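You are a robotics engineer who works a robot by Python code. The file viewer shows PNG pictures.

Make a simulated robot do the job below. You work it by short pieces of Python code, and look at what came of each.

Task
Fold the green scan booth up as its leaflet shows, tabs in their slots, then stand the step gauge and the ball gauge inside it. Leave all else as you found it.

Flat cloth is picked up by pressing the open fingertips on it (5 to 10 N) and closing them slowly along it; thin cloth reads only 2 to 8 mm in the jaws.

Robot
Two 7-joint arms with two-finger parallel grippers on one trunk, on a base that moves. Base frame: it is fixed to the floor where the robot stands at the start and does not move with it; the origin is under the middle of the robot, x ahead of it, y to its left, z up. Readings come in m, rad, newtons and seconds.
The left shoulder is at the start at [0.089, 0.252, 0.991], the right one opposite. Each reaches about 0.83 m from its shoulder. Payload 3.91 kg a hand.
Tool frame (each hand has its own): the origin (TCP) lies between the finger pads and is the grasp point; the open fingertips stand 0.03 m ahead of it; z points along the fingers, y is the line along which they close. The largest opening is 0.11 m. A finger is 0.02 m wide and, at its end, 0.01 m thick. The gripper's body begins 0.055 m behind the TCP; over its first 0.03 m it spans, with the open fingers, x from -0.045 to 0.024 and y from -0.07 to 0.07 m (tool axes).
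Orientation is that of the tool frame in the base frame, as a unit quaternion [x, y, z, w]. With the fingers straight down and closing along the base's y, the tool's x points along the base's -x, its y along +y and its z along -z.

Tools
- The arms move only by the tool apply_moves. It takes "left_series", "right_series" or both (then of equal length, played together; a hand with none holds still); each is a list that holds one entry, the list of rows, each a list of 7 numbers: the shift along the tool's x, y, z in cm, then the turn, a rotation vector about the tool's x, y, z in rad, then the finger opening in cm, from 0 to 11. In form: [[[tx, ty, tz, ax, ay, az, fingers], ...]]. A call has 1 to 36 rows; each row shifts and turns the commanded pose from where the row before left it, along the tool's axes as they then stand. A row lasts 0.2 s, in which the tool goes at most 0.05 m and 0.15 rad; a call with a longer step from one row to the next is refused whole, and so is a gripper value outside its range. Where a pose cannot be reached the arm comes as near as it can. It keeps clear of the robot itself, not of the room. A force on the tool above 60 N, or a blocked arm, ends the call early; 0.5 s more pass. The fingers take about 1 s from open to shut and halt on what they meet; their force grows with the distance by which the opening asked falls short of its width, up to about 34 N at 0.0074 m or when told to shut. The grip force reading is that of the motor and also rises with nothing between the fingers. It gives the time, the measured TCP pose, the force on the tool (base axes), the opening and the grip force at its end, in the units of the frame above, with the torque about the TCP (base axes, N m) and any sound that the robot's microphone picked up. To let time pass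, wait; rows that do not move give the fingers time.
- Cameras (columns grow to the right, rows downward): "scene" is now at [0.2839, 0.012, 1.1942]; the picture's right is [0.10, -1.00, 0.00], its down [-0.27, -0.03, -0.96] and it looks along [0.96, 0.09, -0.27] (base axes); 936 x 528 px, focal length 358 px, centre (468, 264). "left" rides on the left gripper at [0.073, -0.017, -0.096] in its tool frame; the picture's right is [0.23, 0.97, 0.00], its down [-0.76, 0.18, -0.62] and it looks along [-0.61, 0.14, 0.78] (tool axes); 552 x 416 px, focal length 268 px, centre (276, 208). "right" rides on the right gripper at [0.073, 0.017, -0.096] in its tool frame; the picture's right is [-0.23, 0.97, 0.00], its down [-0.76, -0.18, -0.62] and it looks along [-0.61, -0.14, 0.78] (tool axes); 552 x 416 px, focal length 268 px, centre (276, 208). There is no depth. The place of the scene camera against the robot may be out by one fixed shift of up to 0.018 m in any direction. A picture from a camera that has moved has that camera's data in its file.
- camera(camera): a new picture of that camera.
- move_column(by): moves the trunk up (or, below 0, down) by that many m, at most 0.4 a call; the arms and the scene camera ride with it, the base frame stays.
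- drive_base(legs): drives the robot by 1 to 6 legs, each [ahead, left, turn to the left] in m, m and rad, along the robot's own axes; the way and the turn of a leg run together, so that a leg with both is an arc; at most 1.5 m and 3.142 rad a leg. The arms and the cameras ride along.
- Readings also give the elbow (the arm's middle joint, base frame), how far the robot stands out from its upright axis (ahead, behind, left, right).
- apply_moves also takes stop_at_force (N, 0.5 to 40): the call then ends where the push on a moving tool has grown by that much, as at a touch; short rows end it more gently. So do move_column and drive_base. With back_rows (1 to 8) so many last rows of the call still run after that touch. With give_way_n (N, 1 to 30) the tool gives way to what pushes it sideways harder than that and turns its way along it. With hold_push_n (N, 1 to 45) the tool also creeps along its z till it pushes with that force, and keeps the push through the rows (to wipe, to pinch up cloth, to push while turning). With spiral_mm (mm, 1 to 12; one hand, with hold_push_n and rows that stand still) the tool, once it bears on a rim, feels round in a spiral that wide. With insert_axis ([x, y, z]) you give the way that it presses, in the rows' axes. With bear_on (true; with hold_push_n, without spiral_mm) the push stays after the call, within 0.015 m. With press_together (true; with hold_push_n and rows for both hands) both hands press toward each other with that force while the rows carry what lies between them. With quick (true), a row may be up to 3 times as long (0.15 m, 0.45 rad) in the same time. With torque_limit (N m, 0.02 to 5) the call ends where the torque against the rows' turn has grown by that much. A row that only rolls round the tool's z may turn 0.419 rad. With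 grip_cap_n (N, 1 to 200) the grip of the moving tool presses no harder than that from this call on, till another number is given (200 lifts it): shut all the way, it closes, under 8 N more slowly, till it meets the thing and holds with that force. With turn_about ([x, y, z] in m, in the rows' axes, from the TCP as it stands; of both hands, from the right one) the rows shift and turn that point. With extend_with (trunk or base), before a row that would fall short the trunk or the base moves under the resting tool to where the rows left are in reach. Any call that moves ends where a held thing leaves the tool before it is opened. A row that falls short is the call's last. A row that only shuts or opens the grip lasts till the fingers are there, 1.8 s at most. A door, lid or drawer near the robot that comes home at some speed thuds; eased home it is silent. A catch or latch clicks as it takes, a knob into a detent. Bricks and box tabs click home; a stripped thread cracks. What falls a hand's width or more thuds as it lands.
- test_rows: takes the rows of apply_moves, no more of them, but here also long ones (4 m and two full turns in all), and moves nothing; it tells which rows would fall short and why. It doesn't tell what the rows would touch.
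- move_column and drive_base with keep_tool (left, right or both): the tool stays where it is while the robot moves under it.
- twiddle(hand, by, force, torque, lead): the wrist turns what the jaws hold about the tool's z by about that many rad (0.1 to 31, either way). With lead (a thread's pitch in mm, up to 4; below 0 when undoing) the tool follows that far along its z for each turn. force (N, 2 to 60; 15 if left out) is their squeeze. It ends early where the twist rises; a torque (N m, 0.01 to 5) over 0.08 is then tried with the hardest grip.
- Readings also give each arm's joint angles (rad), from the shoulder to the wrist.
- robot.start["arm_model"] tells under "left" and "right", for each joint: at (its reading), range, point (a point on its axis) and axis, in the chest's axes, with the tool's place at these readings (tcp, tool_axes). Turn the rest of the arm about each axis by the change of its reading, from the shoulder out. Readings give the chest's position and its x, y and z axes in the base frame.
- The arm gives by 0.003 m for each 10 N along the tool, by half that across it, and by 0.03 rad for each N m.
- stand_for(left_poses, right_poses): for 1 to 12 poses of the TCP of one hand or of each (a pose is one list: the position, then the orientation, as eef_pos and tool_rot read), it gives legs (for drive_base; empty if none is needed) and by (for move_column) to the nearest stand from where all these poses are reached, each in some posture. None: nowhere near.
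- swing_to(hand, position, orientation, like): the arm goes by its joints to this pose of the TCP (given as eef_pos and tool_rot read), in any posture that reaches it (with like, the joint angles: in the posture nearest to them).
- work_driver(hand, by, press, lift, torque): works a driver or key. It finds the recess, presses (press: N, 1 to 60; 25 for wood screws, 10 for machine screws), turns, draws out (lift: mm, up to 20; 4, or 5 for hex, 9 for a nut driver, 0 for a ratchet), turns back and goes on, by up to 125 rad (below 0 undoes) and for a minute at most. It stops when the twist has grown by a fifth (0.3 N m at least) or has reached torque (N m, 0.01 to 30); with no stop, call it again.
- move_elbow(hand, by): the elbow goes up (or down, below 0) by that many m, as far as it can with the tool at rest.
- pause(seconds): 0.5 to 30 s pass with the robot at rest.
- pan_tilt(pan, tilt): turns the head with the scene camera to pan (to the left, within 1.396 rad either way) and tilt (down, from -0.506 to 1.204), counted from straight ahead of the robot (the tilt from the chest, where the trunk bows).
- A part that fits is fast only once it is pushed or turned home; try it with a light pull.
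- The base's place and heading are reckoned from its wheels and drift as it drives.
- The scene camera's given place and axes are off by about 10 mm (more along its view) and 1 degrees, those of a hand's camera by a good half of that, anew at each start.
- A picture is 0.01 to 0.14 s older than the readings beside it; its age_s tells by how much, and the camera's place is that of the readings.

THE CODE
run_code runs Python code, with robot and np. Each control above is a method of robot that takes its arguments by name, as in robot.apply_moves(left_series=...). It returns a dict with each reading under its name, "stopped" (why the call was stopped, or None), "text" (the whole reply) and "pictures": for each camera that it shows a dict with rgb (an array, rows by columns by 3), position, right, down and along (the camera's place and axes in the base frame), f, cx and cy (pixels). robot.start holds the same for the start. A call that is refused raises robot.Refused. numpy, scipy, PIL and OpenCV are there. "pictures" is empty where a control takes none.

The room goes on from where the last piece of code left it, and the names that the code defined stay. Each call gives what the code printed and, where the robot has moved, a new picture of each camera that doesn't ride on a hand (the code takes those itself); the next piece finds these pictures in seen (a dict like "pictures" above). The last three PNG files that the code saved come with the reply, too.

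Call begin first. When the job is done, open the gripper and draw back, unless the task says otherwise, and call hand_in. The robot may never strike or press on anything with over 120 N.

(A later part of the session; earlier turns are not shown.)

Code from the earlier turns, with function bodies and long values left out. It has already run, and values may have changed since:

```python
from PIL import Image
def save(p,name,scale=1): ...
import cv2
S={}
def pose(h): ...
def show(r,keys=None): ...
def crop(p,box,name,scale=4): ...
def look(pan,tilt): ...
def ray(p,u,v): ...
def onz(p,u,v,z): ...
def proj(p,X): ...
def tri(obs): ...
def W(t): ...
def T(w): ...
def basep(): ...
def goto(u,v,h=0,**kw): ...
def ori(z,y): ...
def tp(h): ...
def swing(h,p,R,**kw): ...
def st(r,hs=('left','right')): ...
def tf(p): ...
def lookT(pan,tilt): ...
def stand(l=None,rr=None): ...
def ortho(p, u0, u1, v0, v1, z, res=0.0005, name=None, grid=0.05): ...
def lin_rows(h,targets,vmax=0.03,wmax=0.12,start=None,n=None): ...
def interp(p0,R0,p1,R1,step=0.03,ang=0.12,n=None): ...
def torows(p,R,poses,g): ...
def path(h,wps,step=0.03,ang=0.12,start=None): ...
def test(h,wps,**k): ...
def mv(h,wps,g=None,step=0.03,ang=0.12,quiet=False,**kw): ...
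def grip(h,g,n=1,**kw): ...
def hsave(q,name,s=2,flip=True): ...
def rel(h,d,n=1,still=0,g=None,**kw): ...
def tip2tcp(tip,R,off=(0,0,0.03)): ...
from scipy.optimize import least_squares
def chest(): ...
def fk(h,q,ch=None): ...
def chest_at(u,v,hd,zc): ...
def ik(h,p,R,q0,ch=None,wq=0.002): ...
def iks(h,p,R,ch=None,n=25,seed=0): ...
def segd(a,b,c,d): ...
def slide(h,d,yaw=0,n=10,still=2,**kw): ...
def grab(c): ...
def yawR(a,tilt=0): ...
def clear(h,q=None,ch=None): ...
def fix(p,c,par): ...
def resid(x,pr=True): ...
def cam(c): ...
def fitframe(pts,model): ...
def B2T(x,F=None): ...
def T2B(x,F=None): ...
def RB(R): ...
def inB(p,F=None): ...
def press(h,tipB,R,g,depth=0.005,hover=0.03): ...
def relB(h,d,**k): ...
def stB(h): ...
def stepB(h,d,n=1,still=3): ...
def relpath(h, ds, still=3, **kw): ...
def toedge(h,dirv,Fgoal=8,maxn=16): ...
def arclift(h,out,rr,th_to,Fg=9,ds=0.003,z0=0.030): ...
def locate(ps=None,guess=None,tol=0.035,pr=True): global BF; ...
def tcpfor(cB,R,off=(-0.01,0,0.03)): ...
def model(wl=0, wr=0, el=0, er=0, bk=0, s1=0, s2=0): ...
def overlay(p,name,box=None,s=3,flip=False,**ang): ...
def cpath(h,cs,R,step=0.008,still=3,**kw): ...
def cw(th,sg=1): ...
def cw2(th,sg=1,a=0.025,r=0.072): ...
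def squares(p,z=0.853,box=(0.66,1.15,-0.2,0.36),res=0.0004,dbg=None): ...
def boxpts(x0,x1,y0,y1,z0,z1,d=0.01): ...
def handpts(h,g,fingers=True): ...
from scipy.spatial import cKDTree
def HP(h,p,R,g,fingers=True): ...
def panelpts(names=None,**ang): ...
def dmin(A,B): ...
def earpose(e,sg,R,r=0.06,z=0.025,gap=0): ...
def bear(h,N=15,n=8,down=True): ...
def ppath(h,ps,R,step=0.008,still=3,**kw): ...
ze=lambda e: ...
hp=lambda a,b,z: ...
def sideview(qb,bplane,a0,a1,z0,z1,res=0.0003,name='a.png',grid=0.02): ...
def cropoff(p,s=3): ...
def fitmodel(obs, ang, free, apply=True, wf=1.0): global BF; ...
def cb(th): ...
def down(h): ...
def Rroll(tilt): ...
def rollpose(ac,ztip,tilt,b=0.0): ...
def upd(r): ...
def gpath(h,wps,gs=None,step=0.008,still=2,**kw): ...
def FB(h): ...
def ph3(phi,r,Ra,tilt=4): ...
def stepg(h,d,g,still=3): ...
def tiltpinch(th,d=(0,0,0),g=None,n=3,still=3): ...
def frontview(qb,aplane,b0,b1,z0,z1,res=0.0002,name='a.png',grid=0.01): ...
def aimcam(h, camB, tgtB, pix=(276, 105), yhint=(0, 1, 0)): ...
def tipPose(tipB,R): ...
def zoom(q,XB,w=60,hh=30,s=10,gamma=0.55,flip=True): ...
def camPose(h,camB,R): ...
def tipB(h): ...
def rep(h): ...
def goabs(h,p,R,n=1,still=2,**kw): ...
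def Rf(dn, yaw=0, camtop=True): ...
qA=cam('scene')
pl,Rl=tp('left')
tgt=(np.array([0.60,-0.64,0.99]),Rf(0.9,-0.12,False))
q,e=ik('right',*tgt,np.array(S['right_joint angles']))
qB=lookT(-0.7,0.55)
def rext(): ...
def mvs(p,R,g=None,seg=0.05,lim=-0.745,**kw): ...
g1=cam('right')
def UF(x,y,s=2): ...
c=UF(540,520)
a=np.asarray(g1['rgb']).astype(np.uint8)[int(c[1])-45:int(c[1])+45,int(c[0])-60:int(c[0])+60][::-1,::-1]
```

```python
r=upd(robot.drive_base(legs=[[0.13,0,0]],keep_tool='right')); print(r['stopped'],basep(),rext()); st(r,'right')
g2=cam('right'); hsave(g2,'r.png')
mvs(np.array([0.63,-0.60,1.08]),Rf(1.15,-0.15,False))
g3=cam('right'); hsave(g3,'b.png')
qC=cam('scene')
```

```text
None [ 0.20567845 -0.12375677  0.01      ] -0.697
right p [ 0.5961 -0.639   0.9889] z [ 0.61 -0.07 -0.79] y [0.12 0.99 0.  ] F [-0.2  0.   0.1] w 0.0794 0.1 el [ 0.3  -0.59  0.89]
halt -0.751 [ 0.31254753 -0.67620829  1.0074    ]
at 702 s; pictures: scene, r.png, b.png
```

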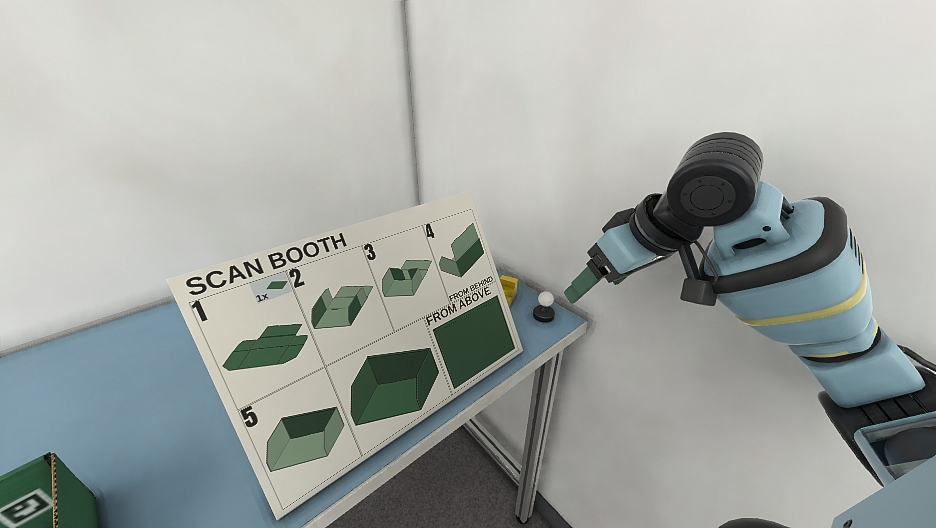

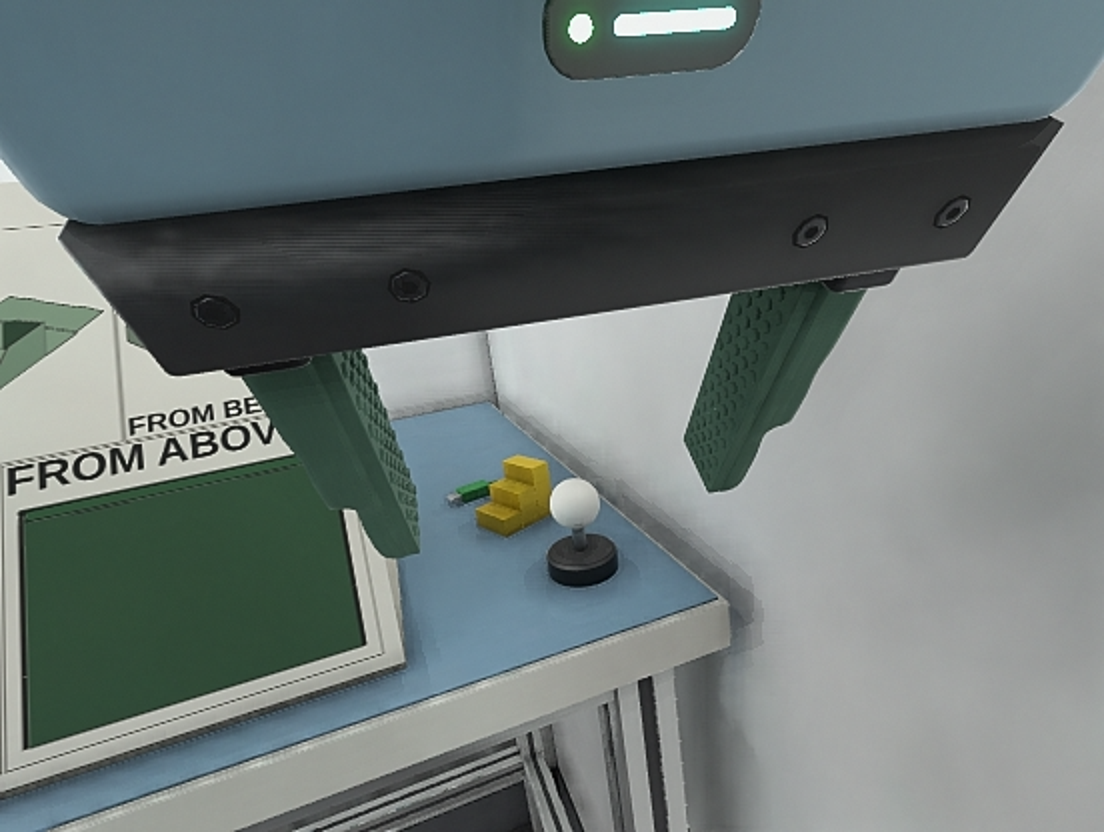

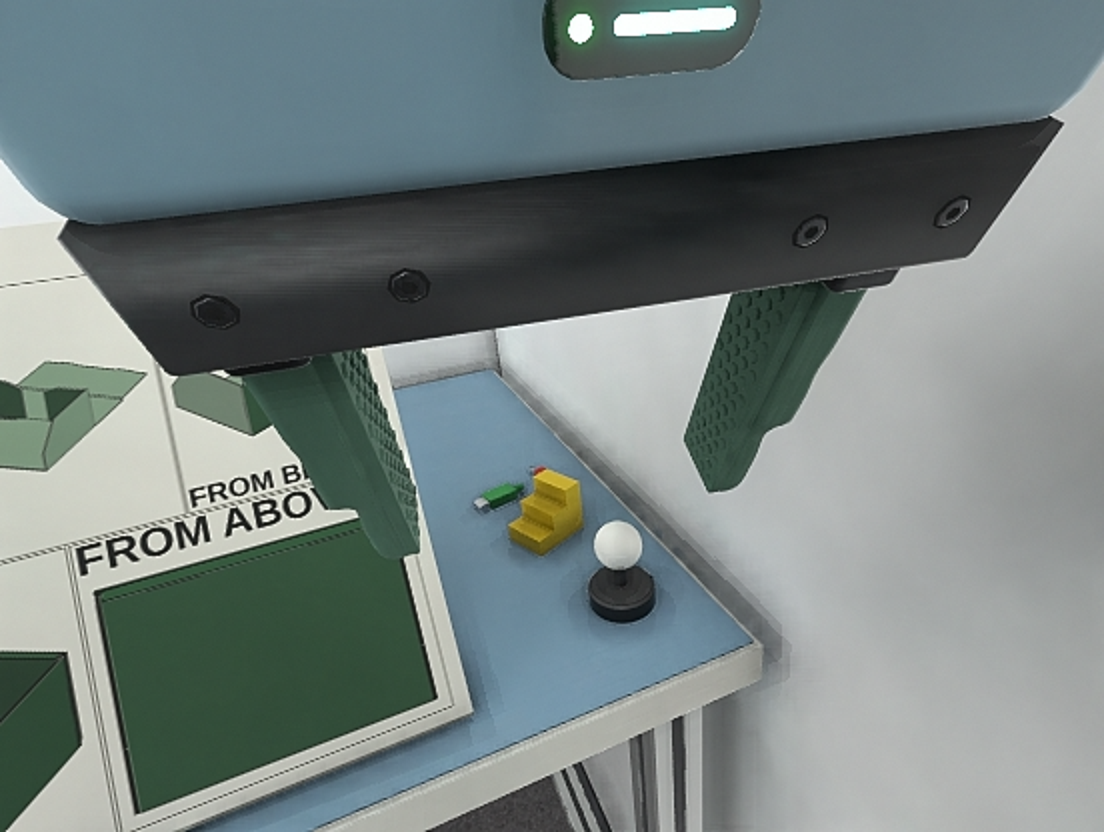

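```python
print(S['right_joint angles'],S['right_force'],np.round(tp('right')[0],3))
def onu(p,x,y,u):
    o,d=ray(p,x,y); return o+d*(u-o[0])/d[0]
def onv(p,x,y,v):
    o,d=ray(p,x,y); return o+d*(v-o[1])/d[1]
for u in (1.29,1.31,1.33): print(u,np.round(onu(g2,*UF(488,340),u),4),np.round(onu(g3,*UF(496,335),u),4),np.round(onu(qC,408,60,u),4),np.round(onu(qC,416,180,u),4))
print('floor line',onz(qC,560,527,0),onz(qC,575,524,0.08))
p,R=tp('right')
mvs(np.array([0.61,-0.62,1.02]),Rf(0.85,-0.15,False),lim=-0.76)
r=upd(robot.move_elbow(hand='right',by=-0.1)); st(r,'right'); print(S['right_joint angles'],rext())
```

```text
[0.538, 1.075, 0.522, 2.187, 1.155, -1.894, 0.452] [0.7, -0.3, -0.2] [ 0.619 -0.614  1.05 ]
1.29 [ 1.29   -0.7451  0.9497] [ 1.29   -0.7444  0.9081] [ 1.29   -0.7382  1.3025] [ 1.29   -0.7319  0.9995]
1.31 [ 1.31   -0.7486  0.9478] [ 1.31   -0.7487  0.9031] [ 1.31   -0.7502  1.3018] [ 1.31   -0.7437  0.992 ]
1.33 [ 1.33  -0.752  0.946] [ 1.33   -0.7529  0.8981] [ 1.33   -0.7622  1.3011] [ 1.33   -0.7555  0.9844]
floor line [ 0.64609722 -0.77646246  0.        ] [ 0.60771446 -0.78428472  0.08      ]
right p [ 0.6095 -0.6208  1.02  ] z [ 0.65 -0.1  -0.75] y [ 0.15  0.99 -0.01] F [ 0.8 -0.3 -0.3] w 0.0794 0.0 el [ 0.27 -0.64  0.95]
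ext -0.716 q [0.293, 0.867, 0.717, 2.325, 0.962, -1.695, 0.319]
  >> right hand out of reach, approached as far as the arm can: row 1
right p [ 0.6092 -0.6208  1.02  ] z [ 0.65 -0.1  -0.75] y [ 0.15  0.99 -0.01] F [-0.7  0.4 -0.2] w 0.0794 0.1 el [ 0.34 -0.58  0.89]
[0.607, 0.597, 0.696, 2.323, 0.759, -1.99, 0.063] -0.68
at 704 s; pictures: scene
```

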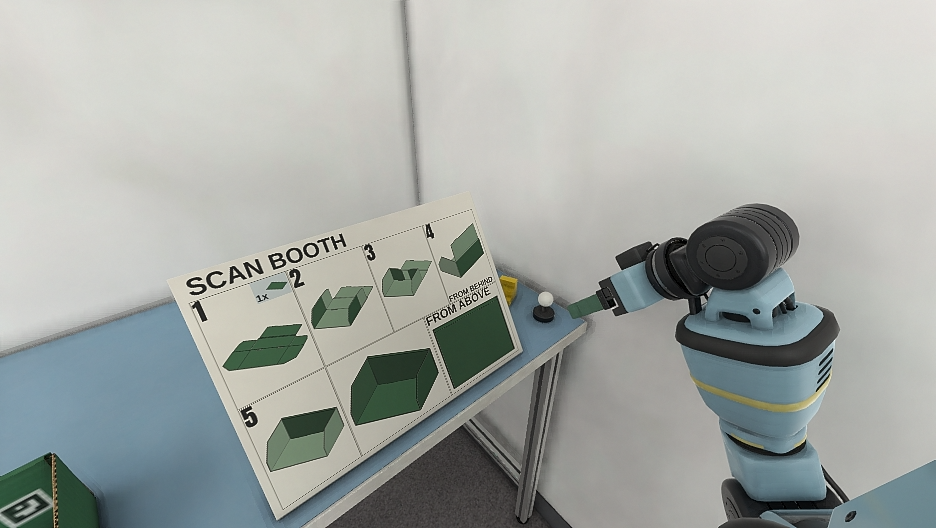

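```python
def zc(q,xy,w=60,hh=50,s=9,name='a.png',polys=None):
    c=UF(*xy); x0,y0=int(c[0])-w,int(c[1])-hh
    a=np.asarray(q['rgb']).astype(np.uint8)[y0:y0+2*hh,x0:x0+2*w][::-1,::-1]
    im=cv2.resize(np.ascontiguousarray(a),None,fx=s,fy=s,interpolation=cv2.INTER_CUBIC)
    for P in polys or []:
        px=proj(q,P); pz=np.c_[(x0+2*w-px[:,0])*s,(y0+2*hh-px[:,1])*s]
        cv2.polylines(im,[np.round(pz).astype(np.int32)],False,(255,0,0),1,cv2.LINE_AA)
    Image.fromarray(im).save(name)
    return lambda x,y:(x0+2*w-x/s,y0+2*hh-y/s)
f2=zc(g2,(545,520),name='a.png'); f3=zc(g3,(575,545),name='b.png')
```

```text
at 704 s; pictures: a.png, b.png
```

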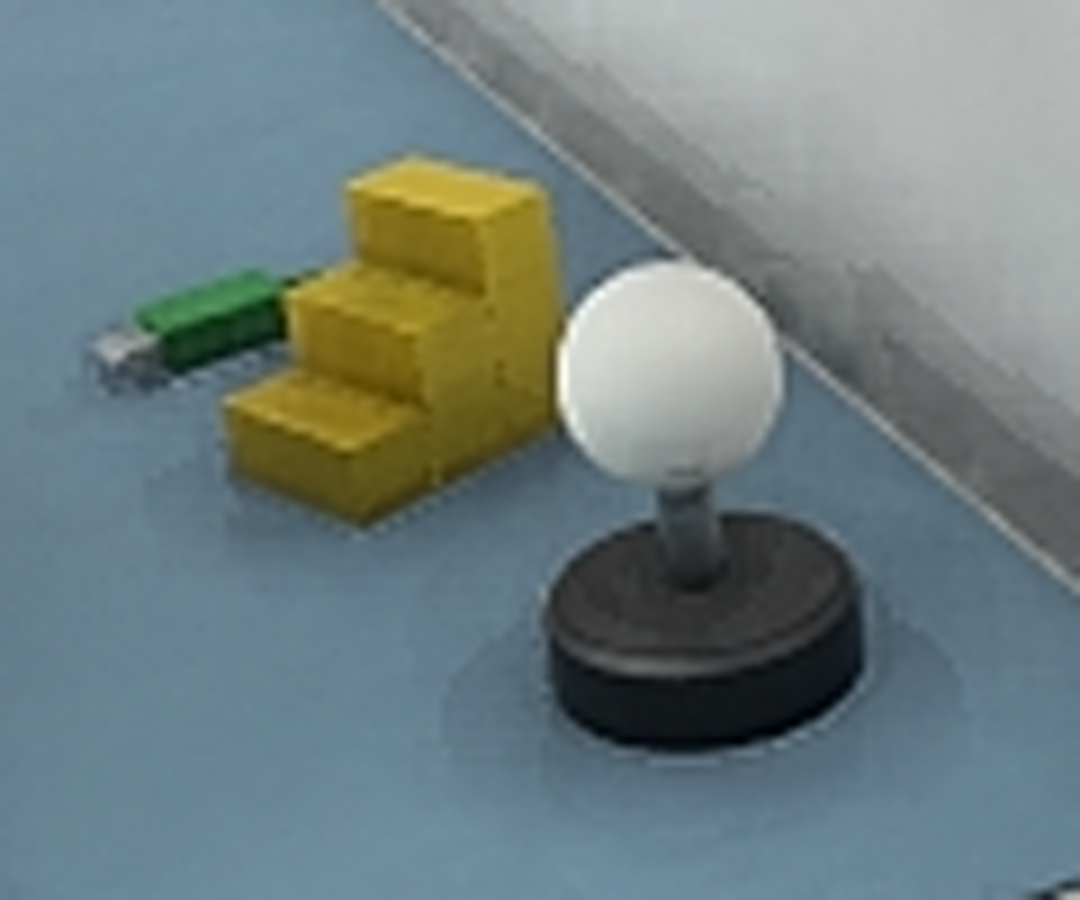

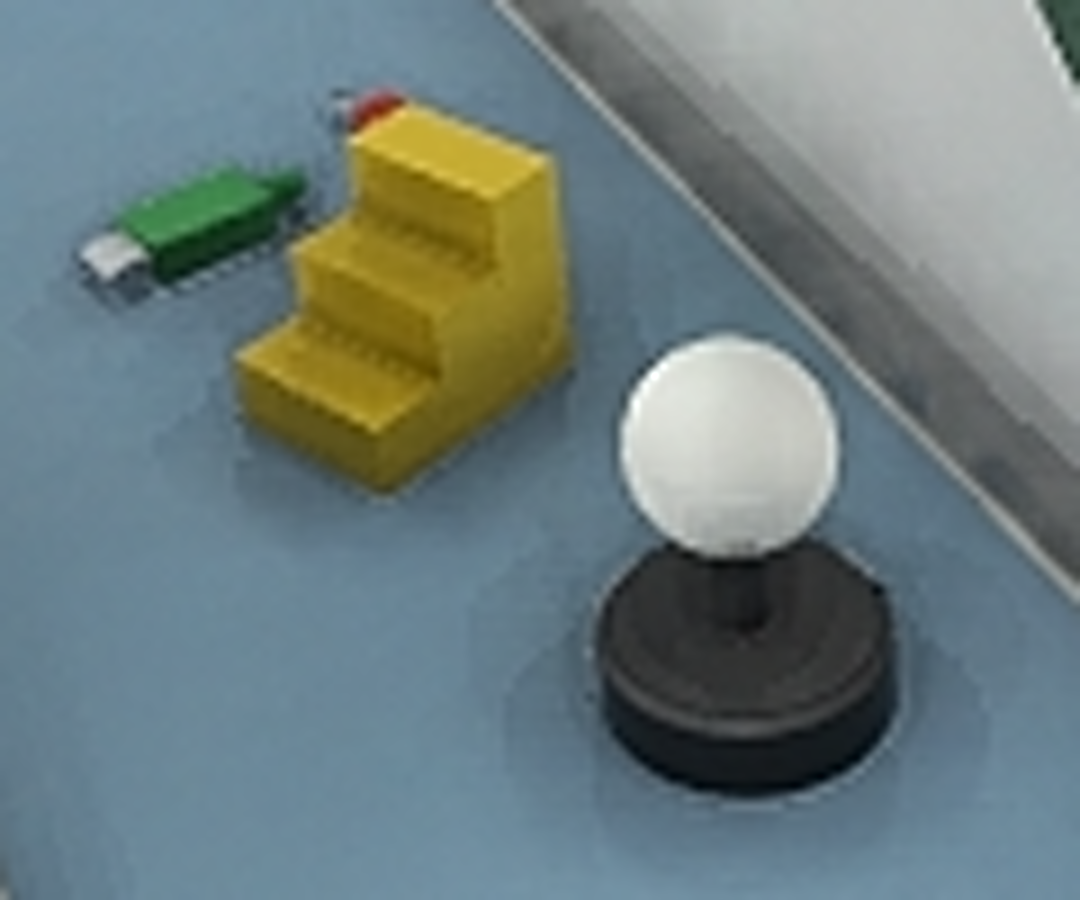

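```python
def stepP(x,l,w,z):
    # x=(u,v,yaw,L,W,H); l,w,z are fractions; yaw is the direction from the low to the high step
    d=np.array([np.cos(x[2]),np.sin(x[2]),0]); n=np.array([-d[1],d[0],0])
    return np.array([x[0],x[1],0.85])+d*(l-.5)*x[3]+n*(w-.5)*x[4]+[0,0,z*x[5]]
keys=[(0,0,0),(0,1,0),(0,0,1/3),(0,1,1/3),(2/3,1,1),(2/3,0,1),(1,1,1),(1,0,1),(1/3,1,2/3)]
o2=[(365,527),(232,472),(358,448),(223,402),(346,182),(480,218),(412,154),(545,183),(286,293)]
o3=[(386,495),(246,422),(378,428),(234,355),(349,138),(495,197),(410,103),(553,155),(292,248)]
def res(x): return np.concatenate([proj(q,stepP(x,*k))-np.array(f(*o)) for q,f,oo in((g2,f2,o2),(g3,f3,o3)) for k,o in zip(keys,oo)])
s=least_squares(res,[0.854,-0.668,-1.15,0.048,0.032,0.045]); SG=s.x; print('step',np.round(SG,4),np.abs(s.fun).max())
bo=[(g2,f2(670,373),f2(692,590)),(g3,f3(730,447),f3(745,632))]
def res2(x): return np.concatenate([np.r_[proj(q,np.array([x[0],x[1],x[2]]))-c] for q,c,b in bo]+[proj(qC,np.array(x[:3]))-np.array([545.8,298.7])])
s=least_squares(res2,[0.76,-0.688,0.9]); print('ball',np.round(s.x,4),np.round(s.fun,1))
print('two view',tri([(g2,*f2(670,373)),(g3,*f3(730,447))]))
print('base front',onz(g2,*f2(700,750),0.85),onz(g3,*f3(752,797),0.85))
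print('base top centre',onz(g2,*f2(702,595),0.862),onz(g3,*f3(745,635),0.862))
for q,f,a,b in((g2,f2,(557,373),(784,373)),(g3,f3,(620,447),(840,447)),(g2,f2,(543,630),(865,610)),(g3,f3,(596,660),(900,660))):
    print('dia',np.linalg.norm(np.array(f(*a))-f(*b))/q['f']*((np.array([0.76,-0.688,0.88])-q['position'])@q['along']))
print('leaf',onz(g2,*UF(405,666),0.85),onz(g3,*UF(472,714),0.85),onv(qC,470,195,-0.579),onv(qC,523,352,-0.579))
print('leaf edge',tri([(g3,*UF(472,712)),(qC,523,351)]))
print('plugs',onz(g3,*f3(215,240),0.853),onz(g3,*f3(375,115),0.855))
```

```text
step [ 0.8562 -0.669  -1.1204  0.048   0.0358  0.0425] 1.0006701103670252
ball [ 0.7533 -0.6859  0.8997] [ 0.2  0.7 -0.7 -0.  -0.7  1.3]
two view (array([ 0.75743611, -0.68704537,  0.89676112]), [array([ 0.2, -0.1]), array([-0.2,  0.1])])
base front [ 0.74502839 -0.68053897  0.85      ] [ 0.74269108 -0.67953322  0.85      ]
base top centre [ 0.7616559  -0.68868339  0.862     ] [ 0.7595358  -0.68768915  0.862     ]
dia 0.030333545031042394
dia 0.030988001828851214
dia 0.043111119272602895
dia 0.042819784345321694
leaf [ 0.72408325 -0.57791629  0.85      ] [ 0.72059581 -0.57841229  0.85      ] [ 0.8567917  -0.579       1.11503097] [ 0.70831736 -0.579       0.86071627]
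leaf edge (array([ 0.70860035, -0.57850002,  0.86435552]), [array([-0.1, -0.9]), array([-0.2, -0.4])])
plugs [ 0.91801423 -0.64917122  0.853     ] [ 0.94588133 -0.69246626  0.855     ]
at 704 s; pictures: none, as the robot has not moved
```

```python
BALL=np.array([0.759,-0.6875,0.896]); VW=-0.754
a_,b_=np.meshgrid(np.linspace(0,1,60),np.linspace(-0.579,-0.15,80))
LF=np.stack([0.703+0.154*a_.ravel(),b_.ravel(),0.853+0.262*a_.ravel()],1)
LF=np.vstack([LF,LF+[0.006,0,-0.004],np.stack([0.72+0.19*a_.ravel(),b_.ravel(),np.full(a_.size,0.855)],1)])
LFt=cKDTree(LF)
SGP=np.array([stepP(SG,l,w,z*np.ceil(max(l,1e-3)*3)/3) for l in np.linspace(0,1,10) for w in np.linspace(0,1,8) for z in(0,.5,1)])
def clr(p,R,g,extra=None):
    H=HP('right',p,R,g); on=H[:,0]>0.68
    o=dict(wall=H[:,1].min()-VW,leaf=LFt.query(H)[0].min(),table=(H[on,2].min()-0.85) if on.any() else 1)
    if extra is not None: o['x']=dmin(extra,H)
    return {k:round(float(v),3) for k,v in o.items()}
for dn in(0.55,0.7,0.85):
    for yaw in(-0.2,-0.35,-0.5,-0.65):
        R=Rf(dn,yaw,False); p=BALL-R.apply([0,0,0.015]); print(dn,yaw,clr(p,R,5.5,SGP))
top=stepP(SG,5/6,.5,1); print('top',top)
for dn in(0.7,0.85,1.0):
    for yaw in(-0.1,0,0.1):
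        R=Rf(dn,yaw,False); tip=np.array([top[0]+0.006,top[1]+0.006,0.8795+0.01*np.cos(dn)]); p=tip-R.apply([0,0,0.03]); print(dn,yaw,clr(p,R,5.5))
```

```text
0.55 -0.2 {'wall': 0.005, 'leaf': 0.04, 'table': 0.03, 'x': 0.056}
0.55 -0.35 {'wall': 0.013, 'leaf': 0.027, 'table': 0.03, 'x': 0.052}
0.55 -0.5 {'wall': 0.022, 'leaf': 0.015, 'table': 0.03, 'x': 0.048}
0.55 -0.65 {'wall': 0.026, 'leaf': 0.005, 'table': 0.03, 'x': 0.045}
0.7 -0.2 {'wall': 0.003, 'leaf': 0.041, 'table': 0.029, 'x': 0.054}
0.7 -0.35 {'wall': 0.009, 'leaf': 0.029, 'table': 0.029, 'x': 0.051}
0.7 -0.5 {'wall': 0.017, 'leaf': 0.018, 'table': 0.029, 'x': 0.048}
0.7 -0.65 {'wall': 0.026, 'leaf': 0.009, 'table': 0.029, 'x': 0.046}
0.85 -0.2 {'wall': 0.0, 'leaf': 0.04, 'table': 0.028, 'x': 0.053}
0.85 -0.35 {'wall': 0.005, 'leaf': 0.031, 'table': 0.028, 'x': 0.05}
0.85 -0.5 {'wall': 0.011, 'leaf': 0.02, 'table': 0.028, 'x': 0.047}
0.85 -0.65 {'wall': 0.018, 'leaf': 0.013, 'table': 0.028, 'x': 0.045}
top [ 0.86314133 -0.68339369  0.89250834]
0.7 -0.1 {'wall': 0.011, 'leaf': 0.02, 'table': 0.029}
0.7 0 {'wall': 0.007, 'leaf': 0.028, 'table': 0.029}
0.7 0.1 {'wall': -0.004, 'leaf': 0.035, 'table': 0.029}
0.85 -0.1 {'wall': 0.009, 'leaf': 0.021, 'table': 0.029}
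0.85 0 {'wall': 0.007, 'leaf': 0.029, 'table': 0.029}
0.85 0.1 {'wall': -0.002, 'leaf': 0.036, 'table': 0.029}
1.0 -0.1 {'wall': 0.008, 'leaf': 0.024, 'table': 0.029}
1.0 0 {'wall': 0.007, 'leaf': 0.029, 'table': 0.029}
1.0 0.1 {'wall': -0.001, 'leaf': 0.037, 'table': 0.029}
at 704 s; pictures: none, as the robot has not moved
```

```python
p,R=tp('right'); qq=cam('right')
for xy in((170,375),(968,257),(62,238),(1062,125)):
    o,d=ray(qq,*UF(*xy)); o=R.inv().apply(o-p); d=R.inv().apply(d); print(np.round(o+d*(0.024-o[0])/d[0],4))
Rb=Rf(0.6,-0.45,False); pb=BALL-Rb.apply([0,0,0.015])
Rs=Rf(0.8,-0.05,False); ps=np.array([top[0]+0.006,top[1]+0.008,0.8795+0.01*np.cos(0.8)])-Rs.apply([0,0,0.03])
for b in((0.206,-0.124,0),(0.22,-0.07,0),(0.25,-0.04,0),(0.25,-0.06,-0.2)):
    ch=chest_at(*b,1.158); q=np.array(S['right_joint angles'])
    for n,(p,R) in dict(pre=(pb-Rb.apply([0,0,0.08]),Rb),ball=(pb,Rb),ballup=(pb+[-0.05,0,0.06],Rb),spre=(ps+[-0.12,0,0.04],Rs),step=(ps,Rs)).items():
        q,e=ik('right',p,R,q,ch); print(b,n,np.round(q,2),round(e,4),clear('right',q,ch))
```

```text
[ 0.024   0.0533 -0.0558]
[ 0.024 -0.054 -0.055]
[ 0.024   0.053  -0.0737]
[ 0.024  -0.054  -0.0733]
(0.206, -0.124, 0) pre [ 0.56  0.4   0.49  2.13  0.25 -1.42  0.15] 0.0 ({'up': 0.375, 'fore': 0.239, 'hand': 0.096, 'cam': 0.145}, 'el', [0.33, -0.52, 0.85], 'wr', [0.55, -0.59, 1.06])
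(0.206, -0.124, 0) ball [ 0.66  0.41  0.42  1.83  0.22 -1.21  0.11] 0.0 ({'up': 0.345, 'fore': 0.168, 'hand': 0.091, 'cam': 0.079}, 'el', [0.36, -0.52, 0.86], 'wr', [0.61, -0.61, 1.01])
(0.206, -0.124, 0) ballup [ 0.61  0.46  0.52  2.05  0.31 -1.43  0.11] 0.0 ({'up': 0.361, 'fore': 0.241, 'hand': 0.119, 'cam': 0.149}, 'el', [0.34, -0.54, 0.87], 'wr', [0.56, -0.61, 1.07])
(0.206, -0.124, 0) spre [ 0.73  0.59  0.48  1.8   0.68 -1.55 -0.21] 0.0 ({'up': 0.336, 'fore': 0.229, 'hand': 0.098, 'cam': 0.155}, 'el', [0.37, -0.57, 0.9], 'wr', [0.6, -0.67, 1.08])
(0.206, -0.124, 0) step [ 1.06  0.52  0.25  1.29  0.53 -1.3  -0.32] 0.0 ({'up': 0.261, 'fore': 0.124, 'hand': 0.091, 'cam': 0.073}, 'el', [0.45, -0.55, 0.93], 'wr', [0.72, -0.67, 1.04])
(0.22, -0.07, 0) pre [ 0.55  0.44  0.63  2.04  0.38 -1.38  0.03] 0.0 ({'up': 0.367, 'fore': 0.239, 'hand': 0.096, 'cam': 0.145}, 'el', [0.33, -0.48, 0.86], 'wr', [0.55, -0.59, 1.06])
(0.22, -0.07, 0) ball [ 0.66  0.45  0.54  1.74  0.33 -1.17 -0.02] 0.0 ({'up': 0.333, 'fore': 0.168, 'hand': 0.091, 'cam': 0.079}, 'el', [0.37, -0.48, 0.87], 'wr', [0.61, -0.61, 1.01])
(0.22, -0.07, 0) ballup [ 0.61  0.51  0.65  1.95  0.42 -1.38 -0.  ] 0.0 ({'up': 0.352, 'fore': 0.241, 'hand': 0.119, 'cam': 0.149}, 'el', [0.35, -0.5, 0.87], 'wr', [0.56, -0.61, 1.07])
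(0.22, -0.07, 0) spre [ 0.73  0.65  0.57  1.68  0.75 -1.53 -0.33] 0.0 ({'up': 0.331, 'fore': 0.229, 'hand': 0.098, 'cam': 0.155}, 'el', [0.38, -0.54, 0.91], 'wr', [0.6, -0.67, 1.08])
(0.22, -0.07, 0) step [ 1.09  0.59  0.32  1.17  0.6  -1.28 -0.45] 0.0 ({'up': 0.255, 'fore': 0.124, 'hand': 0.091, 'cam': 0.073}, 'el', [0.46, -0.52, 0.95], 'wr', [0.72, -0.67, 1.04])
(0.25, -0.04, 0) pre [ 0.5   0.45  0.76  2.03  0.47 -1.38 -0.06] 0.0 ({'up': 0.352, 'fore': 0.239, 'hand': 0.096, 'cam': 0.145}, 'el', [0.35, -0.45, 0.86], 'wr', [0.55, -0.59, 1.06])
(0.25, -0.04, 0) ball [ 0.62  0.46  0.65  1.74  0.41 -1.18 -0.12] 0.0 ({'up': 0.318, 'fore': 0.168, 'hand': 0.091, 'cam': 0.079}, 'el', [0.38, -0.46, 0.87], 'wr', [0.61, -0.61, 1.01])
(0.25, -0.04, 0) ballup [ 0.56  0.52  0.77  1.93  0.5  -1.39 -0.09] 0.0 ({'up': 0.337, 'fore': 0.241, 'hand': 0.119, 'cam': 0.149}, 'el', [0.36, -0.47, 0.87], 'wr', [0.56, -0.61, 1.07])
(0.25, -0.04, 0) spre [ 0.67  0.68  0.67  1.66  0.81 -1.55 -0.41] 0.0 ({'up': 0.319, 'fore': 0.229, 'hand': 0.098, 'cam': 0.155}, 'el', [0.39, -0.52, 0.91], 'wr', [0.6, -0.67, 1.08])
(0.25, -0.04, 0) step [ 1.03  0.63  0.4   1.19  0.65 -1.31 -0.51] 0.0 ({'up': 0.243, 'fore': 0.124, 'hand': 0.091, 'cam': 0.073}, 'el', [0.48, -0.5, 0.95], 'wr', [0.72, -0.67, 1.04])
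(0.25, -0.06, -0.2) pre [ 0.7   0.41  0.37  1.97  0.35 -1.36  0.03] 0.0 ({'up': 0.37, 'fore': 0.239, 'hand': 0.096, 'cam': 0.145}, 'el', [0.33, -0.48, 0.87], 'wr', [0.55, -0.59, 1.06])
(0.25, -0.06, -0.2) ball [ 0.81  0.39  0.3   1.66  0.31 -1.15 -0.03] 0.0 ({'up': 0.336, 'fore': 0.168, 'hand': 0.091, 'cam': 0.079}, 'el', [0.36, -0.48, 0.88], 'wr', [0.61, -0.61, 1.01])
(0.25, -0.06, -0.2) ballup [ 0.77  0.46  0.38  1.88  0.39 -1.36 -0.01] 0.0 ({'up': 0.357, 'fore': 0.241, 'hand': 0.119, 'cam': 0.149}, 'el', [0.34, -0.5, 0.88], 'wr', [0.56, -0.61, 1.07])
(0.25, -0.06, -0.2) spre [ 0.94  0.56  0.31  1.6   0.71 -1.51 -0.36] 0.0 ({'up': 0.333, 'fore': 0.229, 'hand': 0.098, 'cam': 0.155}, 'el', [0.37, -0.53, 0.92], 'wr', [0.6, -0.67, 1.08])
(0.25, -0.06, -0.2) step [ 1.26  0.44  0.12  1.04  0.57 -1.23 -0.49] 0.0 ({'up': 0.264, 'fore': 0.124, 'hand': 0.091, 'cam': 0.073}, 'el', [0.46, -0.51, 0.97], 'wr', [0.72, -0.67, 1.04])
at 704 s; pictures: none, as the robot has not moved
```

```python
r=upd(robot.drive_base(legs=[[0.012,0.055,0]])); print(r['stopped'],basep(),rext())
ok=mvs(pb-Rb.apply([0,0,0.07]),Rb,g=5.5,lim=-0.735)
g4=cam('right'); hsave(g4,'r.png'); qD=cam('scene')
c=proj(g4,BALL); print(c)
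t=np.linspace(0,2*np.pi,40)
circ=lambda c,r:np.c_[c[0]+r*np.cos(t),c[1]+r*np.sin(t),np.full(40,c[2])]
def sil(q,c,r):
    d=c-q['position']; d/=np.linalg.norm(d); a=np.cross(d,[0,0,1]); a/=np.linalg.norm(a); b=np.cross(d,a)
    return c+r*(np.outer(np.cos(t),a)+np.outer(np.sin(t),b))
f4=zc(g4,((552-c[0])*2,(416-c[1])*2+30),70,60,7,'a.png',[sil(g4,BALL,0.015),circ([*BALL[:2],0.85],0.021),circ([*BALL[:2],0.862],0.021)])
```

```text
None [ 0.219658  -0.0720908  0.01     ] -0.627
right p [ 0.6985 -0.6591  0.9441] z [ 0.74 -0.36 -0.56] y [ 0.43  0.9  -0.  ] F [0.5 0.  0.1] w 0.0554 0.0 el [ 0.32 -0.5   0.87]
ext -0.714 q [0.494, 0.52, 0.6, 2.007, 0.407, -1.319, 0.112]
[273.0548491  129.34096243]
at 709 s; pictures: scene, r.png, a.png
```

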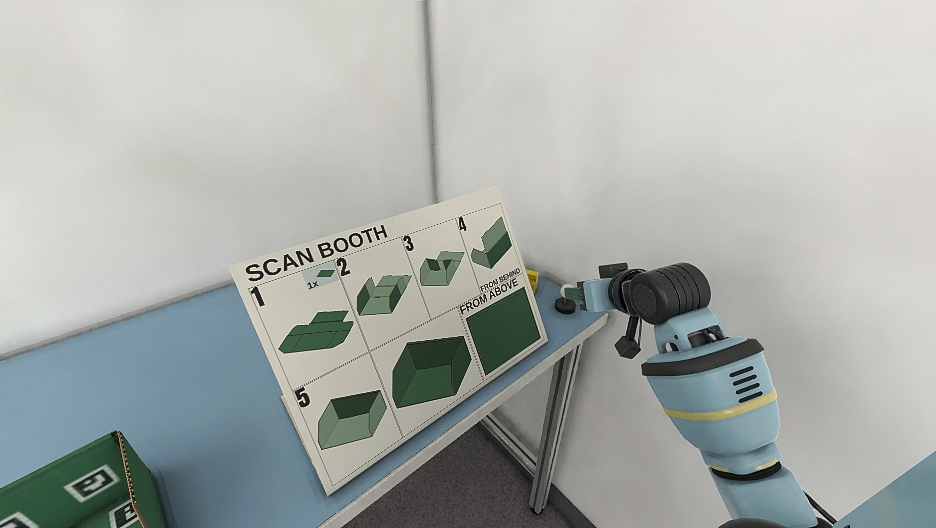

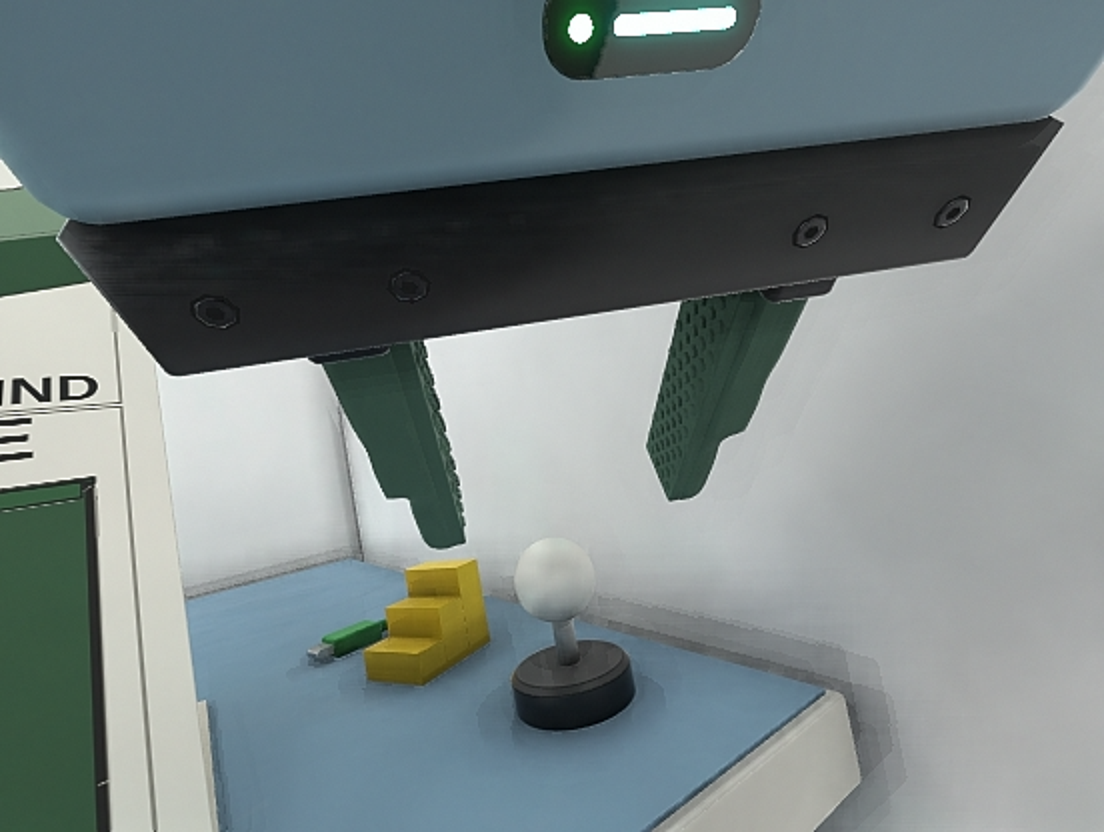

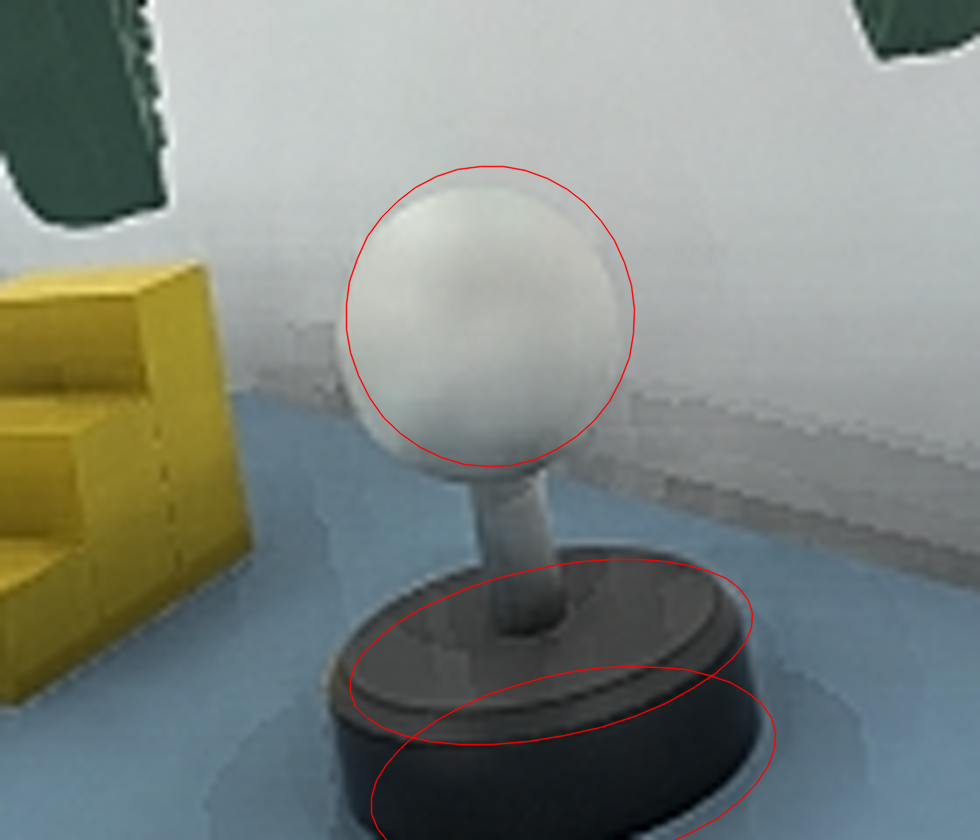

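```python
BALL=np.array([0.760,-0.6865,0.8945]); pb=BALL-Rb.apply([0,0,0.013])
r=mv('right',[(pb,Rb)],step=0.006,stop_at_force=4); print(rext())
g5=cam('right'); hsave(g5,'a.png')
if not r['stopped']:
    grip('right',0,n=2,grip_cap_n=18)
    g6=cam('right'); hsave(g6,'r.png')
```

```text
right p [ 0.7497 -0.6805  0.9025] z [ 0.74 -0.37 -0.56] y [ 0.44  0.9  -0.  ] F [ 0.6 -0.7  1.2] w 0.0554 0.1 el [ 0.36 -0.5   0.88]
-0.738
right p [ 0.7497 -0.6806  0.9026] z [ 0.74 -0.36 -0.56] y [0.44 0.9  0.  ] F [ 1.4 -0.3  0.9] w 0.029 16.0 el [ 0.36 -0.5   0.88]
at 714 s; pictures: scene, a.png, r.png
```

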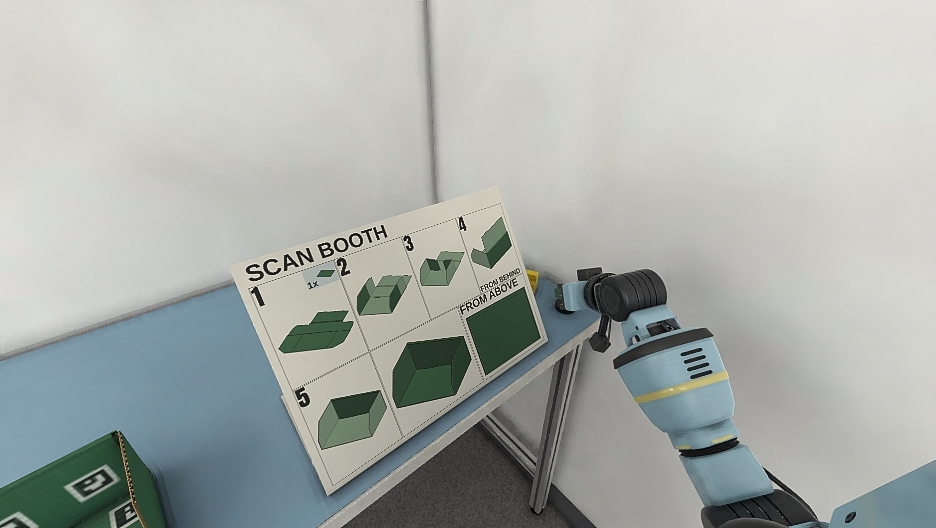

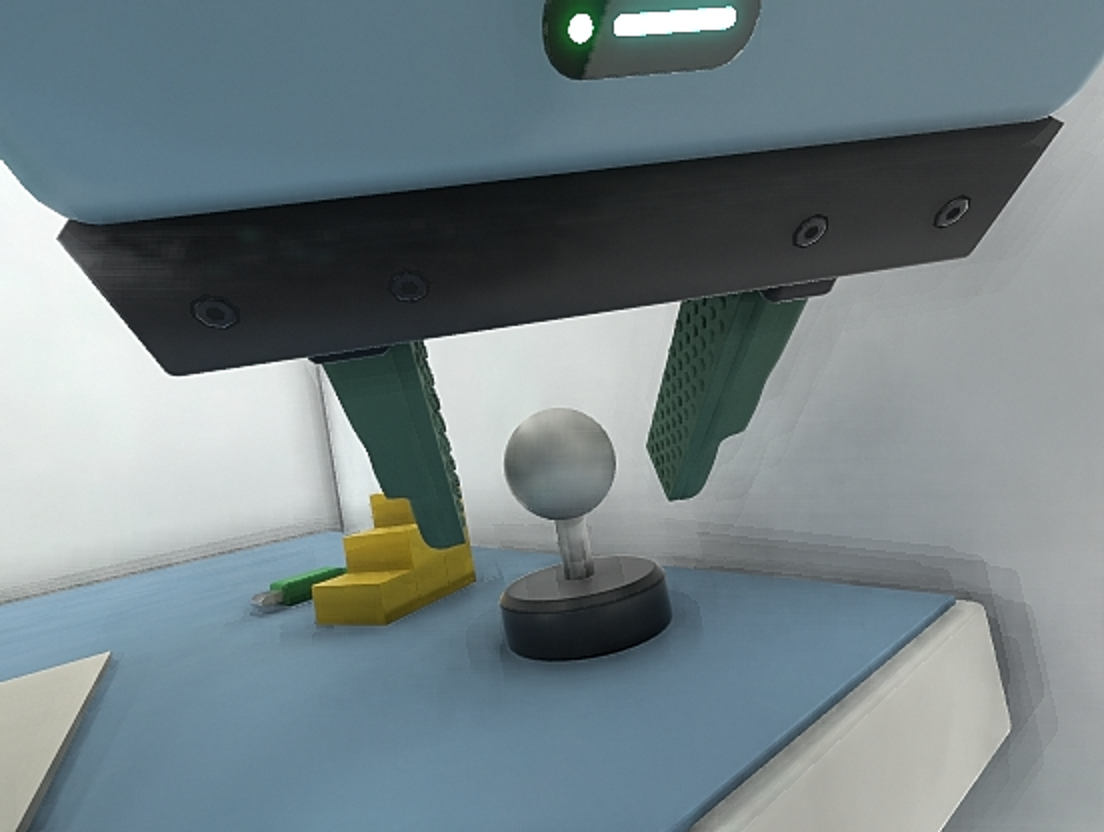

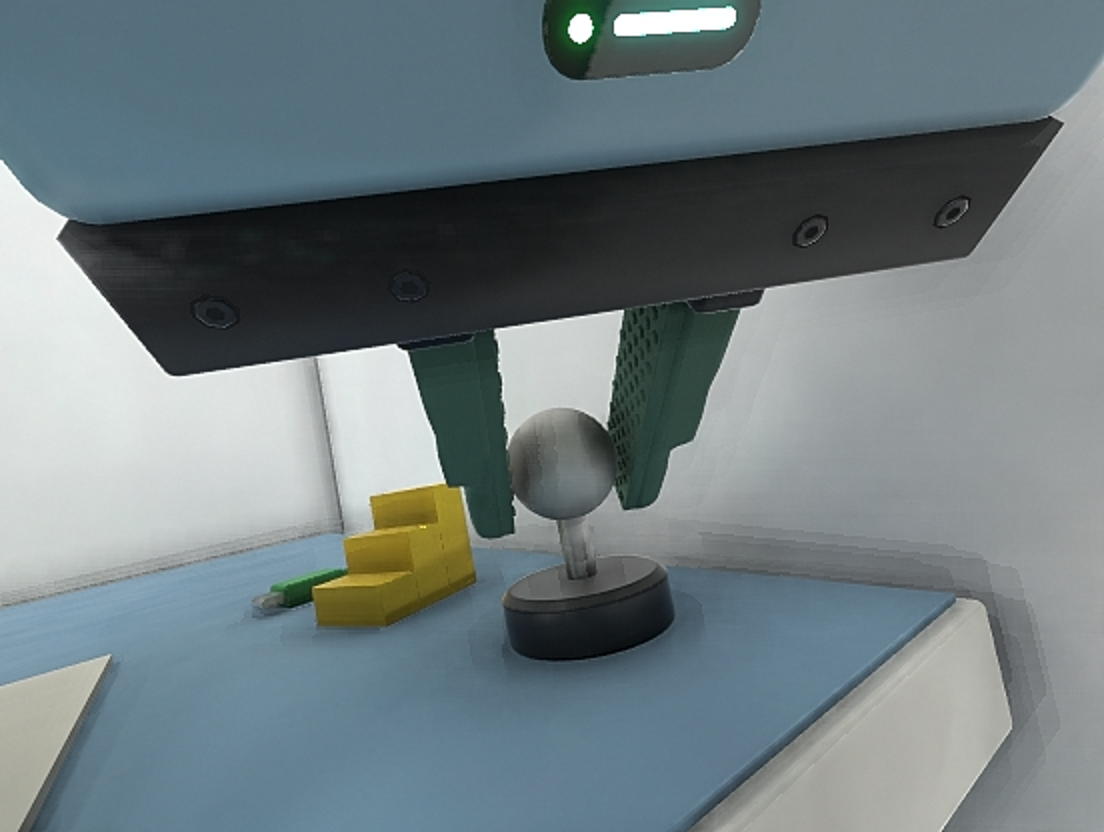

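```python
p,R=tp('right'); ZB=p[2]; print('pick z',ZB)
mv('right',[p+[-0.003,0.002,0.02]],step=0.007)
mvs(np.array([0.67,-0.645,0.945]),Rb,lim=-0.742,step=0.015)
mvs(np.array([0.625,-0.57,0.945]),Rb,lim=-0.735,step=0.015)
g7=cam('right'); hsave(g7,'r.png')
q=np.array(S['right_joint angles'])
for p,yaw in(((0.63,-0.45,0.945),-0.2),((0.63,-0.3,0.945),0.1),((0.63,-0.15,0.945),0.3),((0.65,-0.11,0.945),0.3),((0.735,-0.085,0.93),0.3),((0.735,-0.085,0.903),0.3)):
    q,e=ik('right',np.array(p),Rf(0.6,yaw,False),q); print(np.round(q,2),round(e,4),clear('right',q))
```

```text
pick z 0.9025999999999998
right p [ 0.7473 -0.6786  0.9224] z [ 0.74 -0.36 -0.56] y [0.44 0.9  0.  ] F [ 0.3 -0.2 -1.3] w 0.029 16.6 el [ 0.36 -0.51  0.88]
right p [ 0.6686 -0.6451  0.9467] z [ 0.74 -0.36 -0.57] y [0.43 0.9  0.  ] F [-0.1 -0.  -1.3] w 0.029 16.6 el [ 0.3  -0.49  0.86]
ext -0.689 q [0.41, 0.497, 0.656, 2.119, 0.435, -1.361, 0.131]
right p [ 0.6263 -0.5692  0.9461] z [ 0.74 -0.36 -0.56] y [ 0.43  0.9  -0.01] F [-0.4 -0.1 -0.9] w 0.029 16.8 el [ 0.27 -0.46  0.84]
ext -0.613 q [0.295, 0.354, 0.613, 2.409, 0.316, -1.456, 0.201]
[ 0.31  0.32  0.37  2.49  0.31 -1.46  0.18] 0.0244 ({'up': 0.43, 'fore': 0.276, 'hand': 0.088, 'cam': 0.184}, 'el', [0.27, -0.43, 0.84], 'wr', [0.5, -0.43, 1.04])
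[ 0.42  0.25 -0.12  2.49  0.12 -1.48  0.21] 0.0482 ({'up': 0.394, 'fore': 0.251, 'hand': 0.062, 'cam': 0.164}, 'el', [0.31, -0.4, 0.83], 'wr', [0.52, -0.32, 1.03])
[ 0.51  0.06 -0.59  2.49 -0.2  -1.59  0.24] 0.0101 ({'up': 0.37, 'fore': 0.285, 'hand': 0.101, 'cam': 0.202}, 'el', [0.33, -0.32, 0.82], 'wr', [0.49, -0.19, 1.05])
[ 0.57 -0.02 -0.66  2.4  -0.27 -1.59  0.26] 0.0 ({'up': 0.354, 'fore': 0.276, 'hand': 0.103, 'cam': 0.194}, 'el', [0.35, -0.29, 0.82], 'wr', [0.5, -0.16, 1.05])
[ 0.73 -0.08 -0.58  2.09 -0.19 -1.44  0.26] 0.0 ({'up': 0.301, 'fore': 0.197, 'hand': 0.072, 'cam': 0.122}, 'el', [0.4, -0.28, 0.84], 'wr', [0.59, -0.13, 1.04])
[ 0.68 -0.05 -0.58  2.06 -0.2  -1.35  0.28] 0.0 ({'up': 0.316, 'fore': 0.183, 'hand': 0.068, 'cam': 0.11}, 'el', [0.39, -0.28, 0.83], 'wr', [0.59, -0.13, 1.01])
at 719 s; pictures: scene, r.png
```

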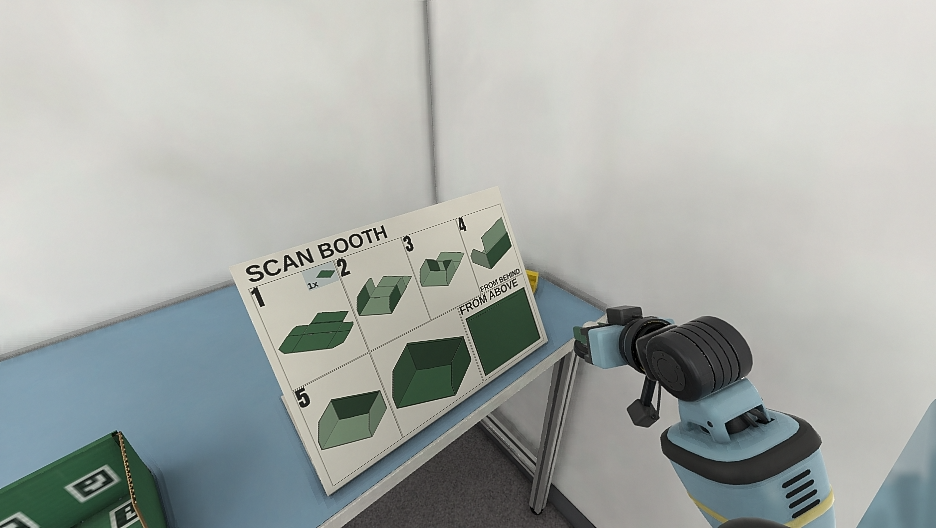

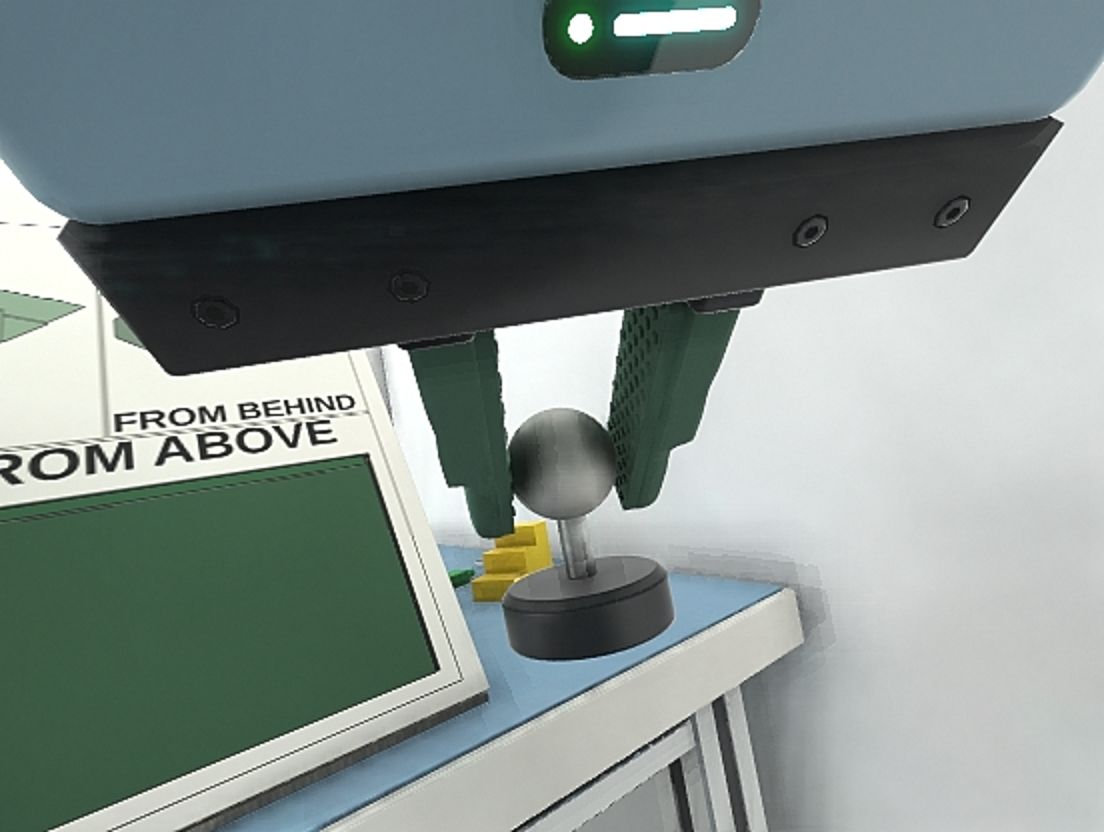

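```python
qE=lookT(1.1,0.3); save(qE,'s.png')
print(tp('left')[0],T(S['left_elbow']),S['stands out'])
qF=lookT(0.1,0.8); locate([qF])
```

```text
[0.63267977 0.19548921 1.0874    ] [0.40932473 0.48872217 1.1913    ] [0.471, 0.286, 0.623, 0.541]
BF [0.7873 0.1107 0.1065] n 4 err 0.0012
at 723 s; pictures: scene, s.png
```

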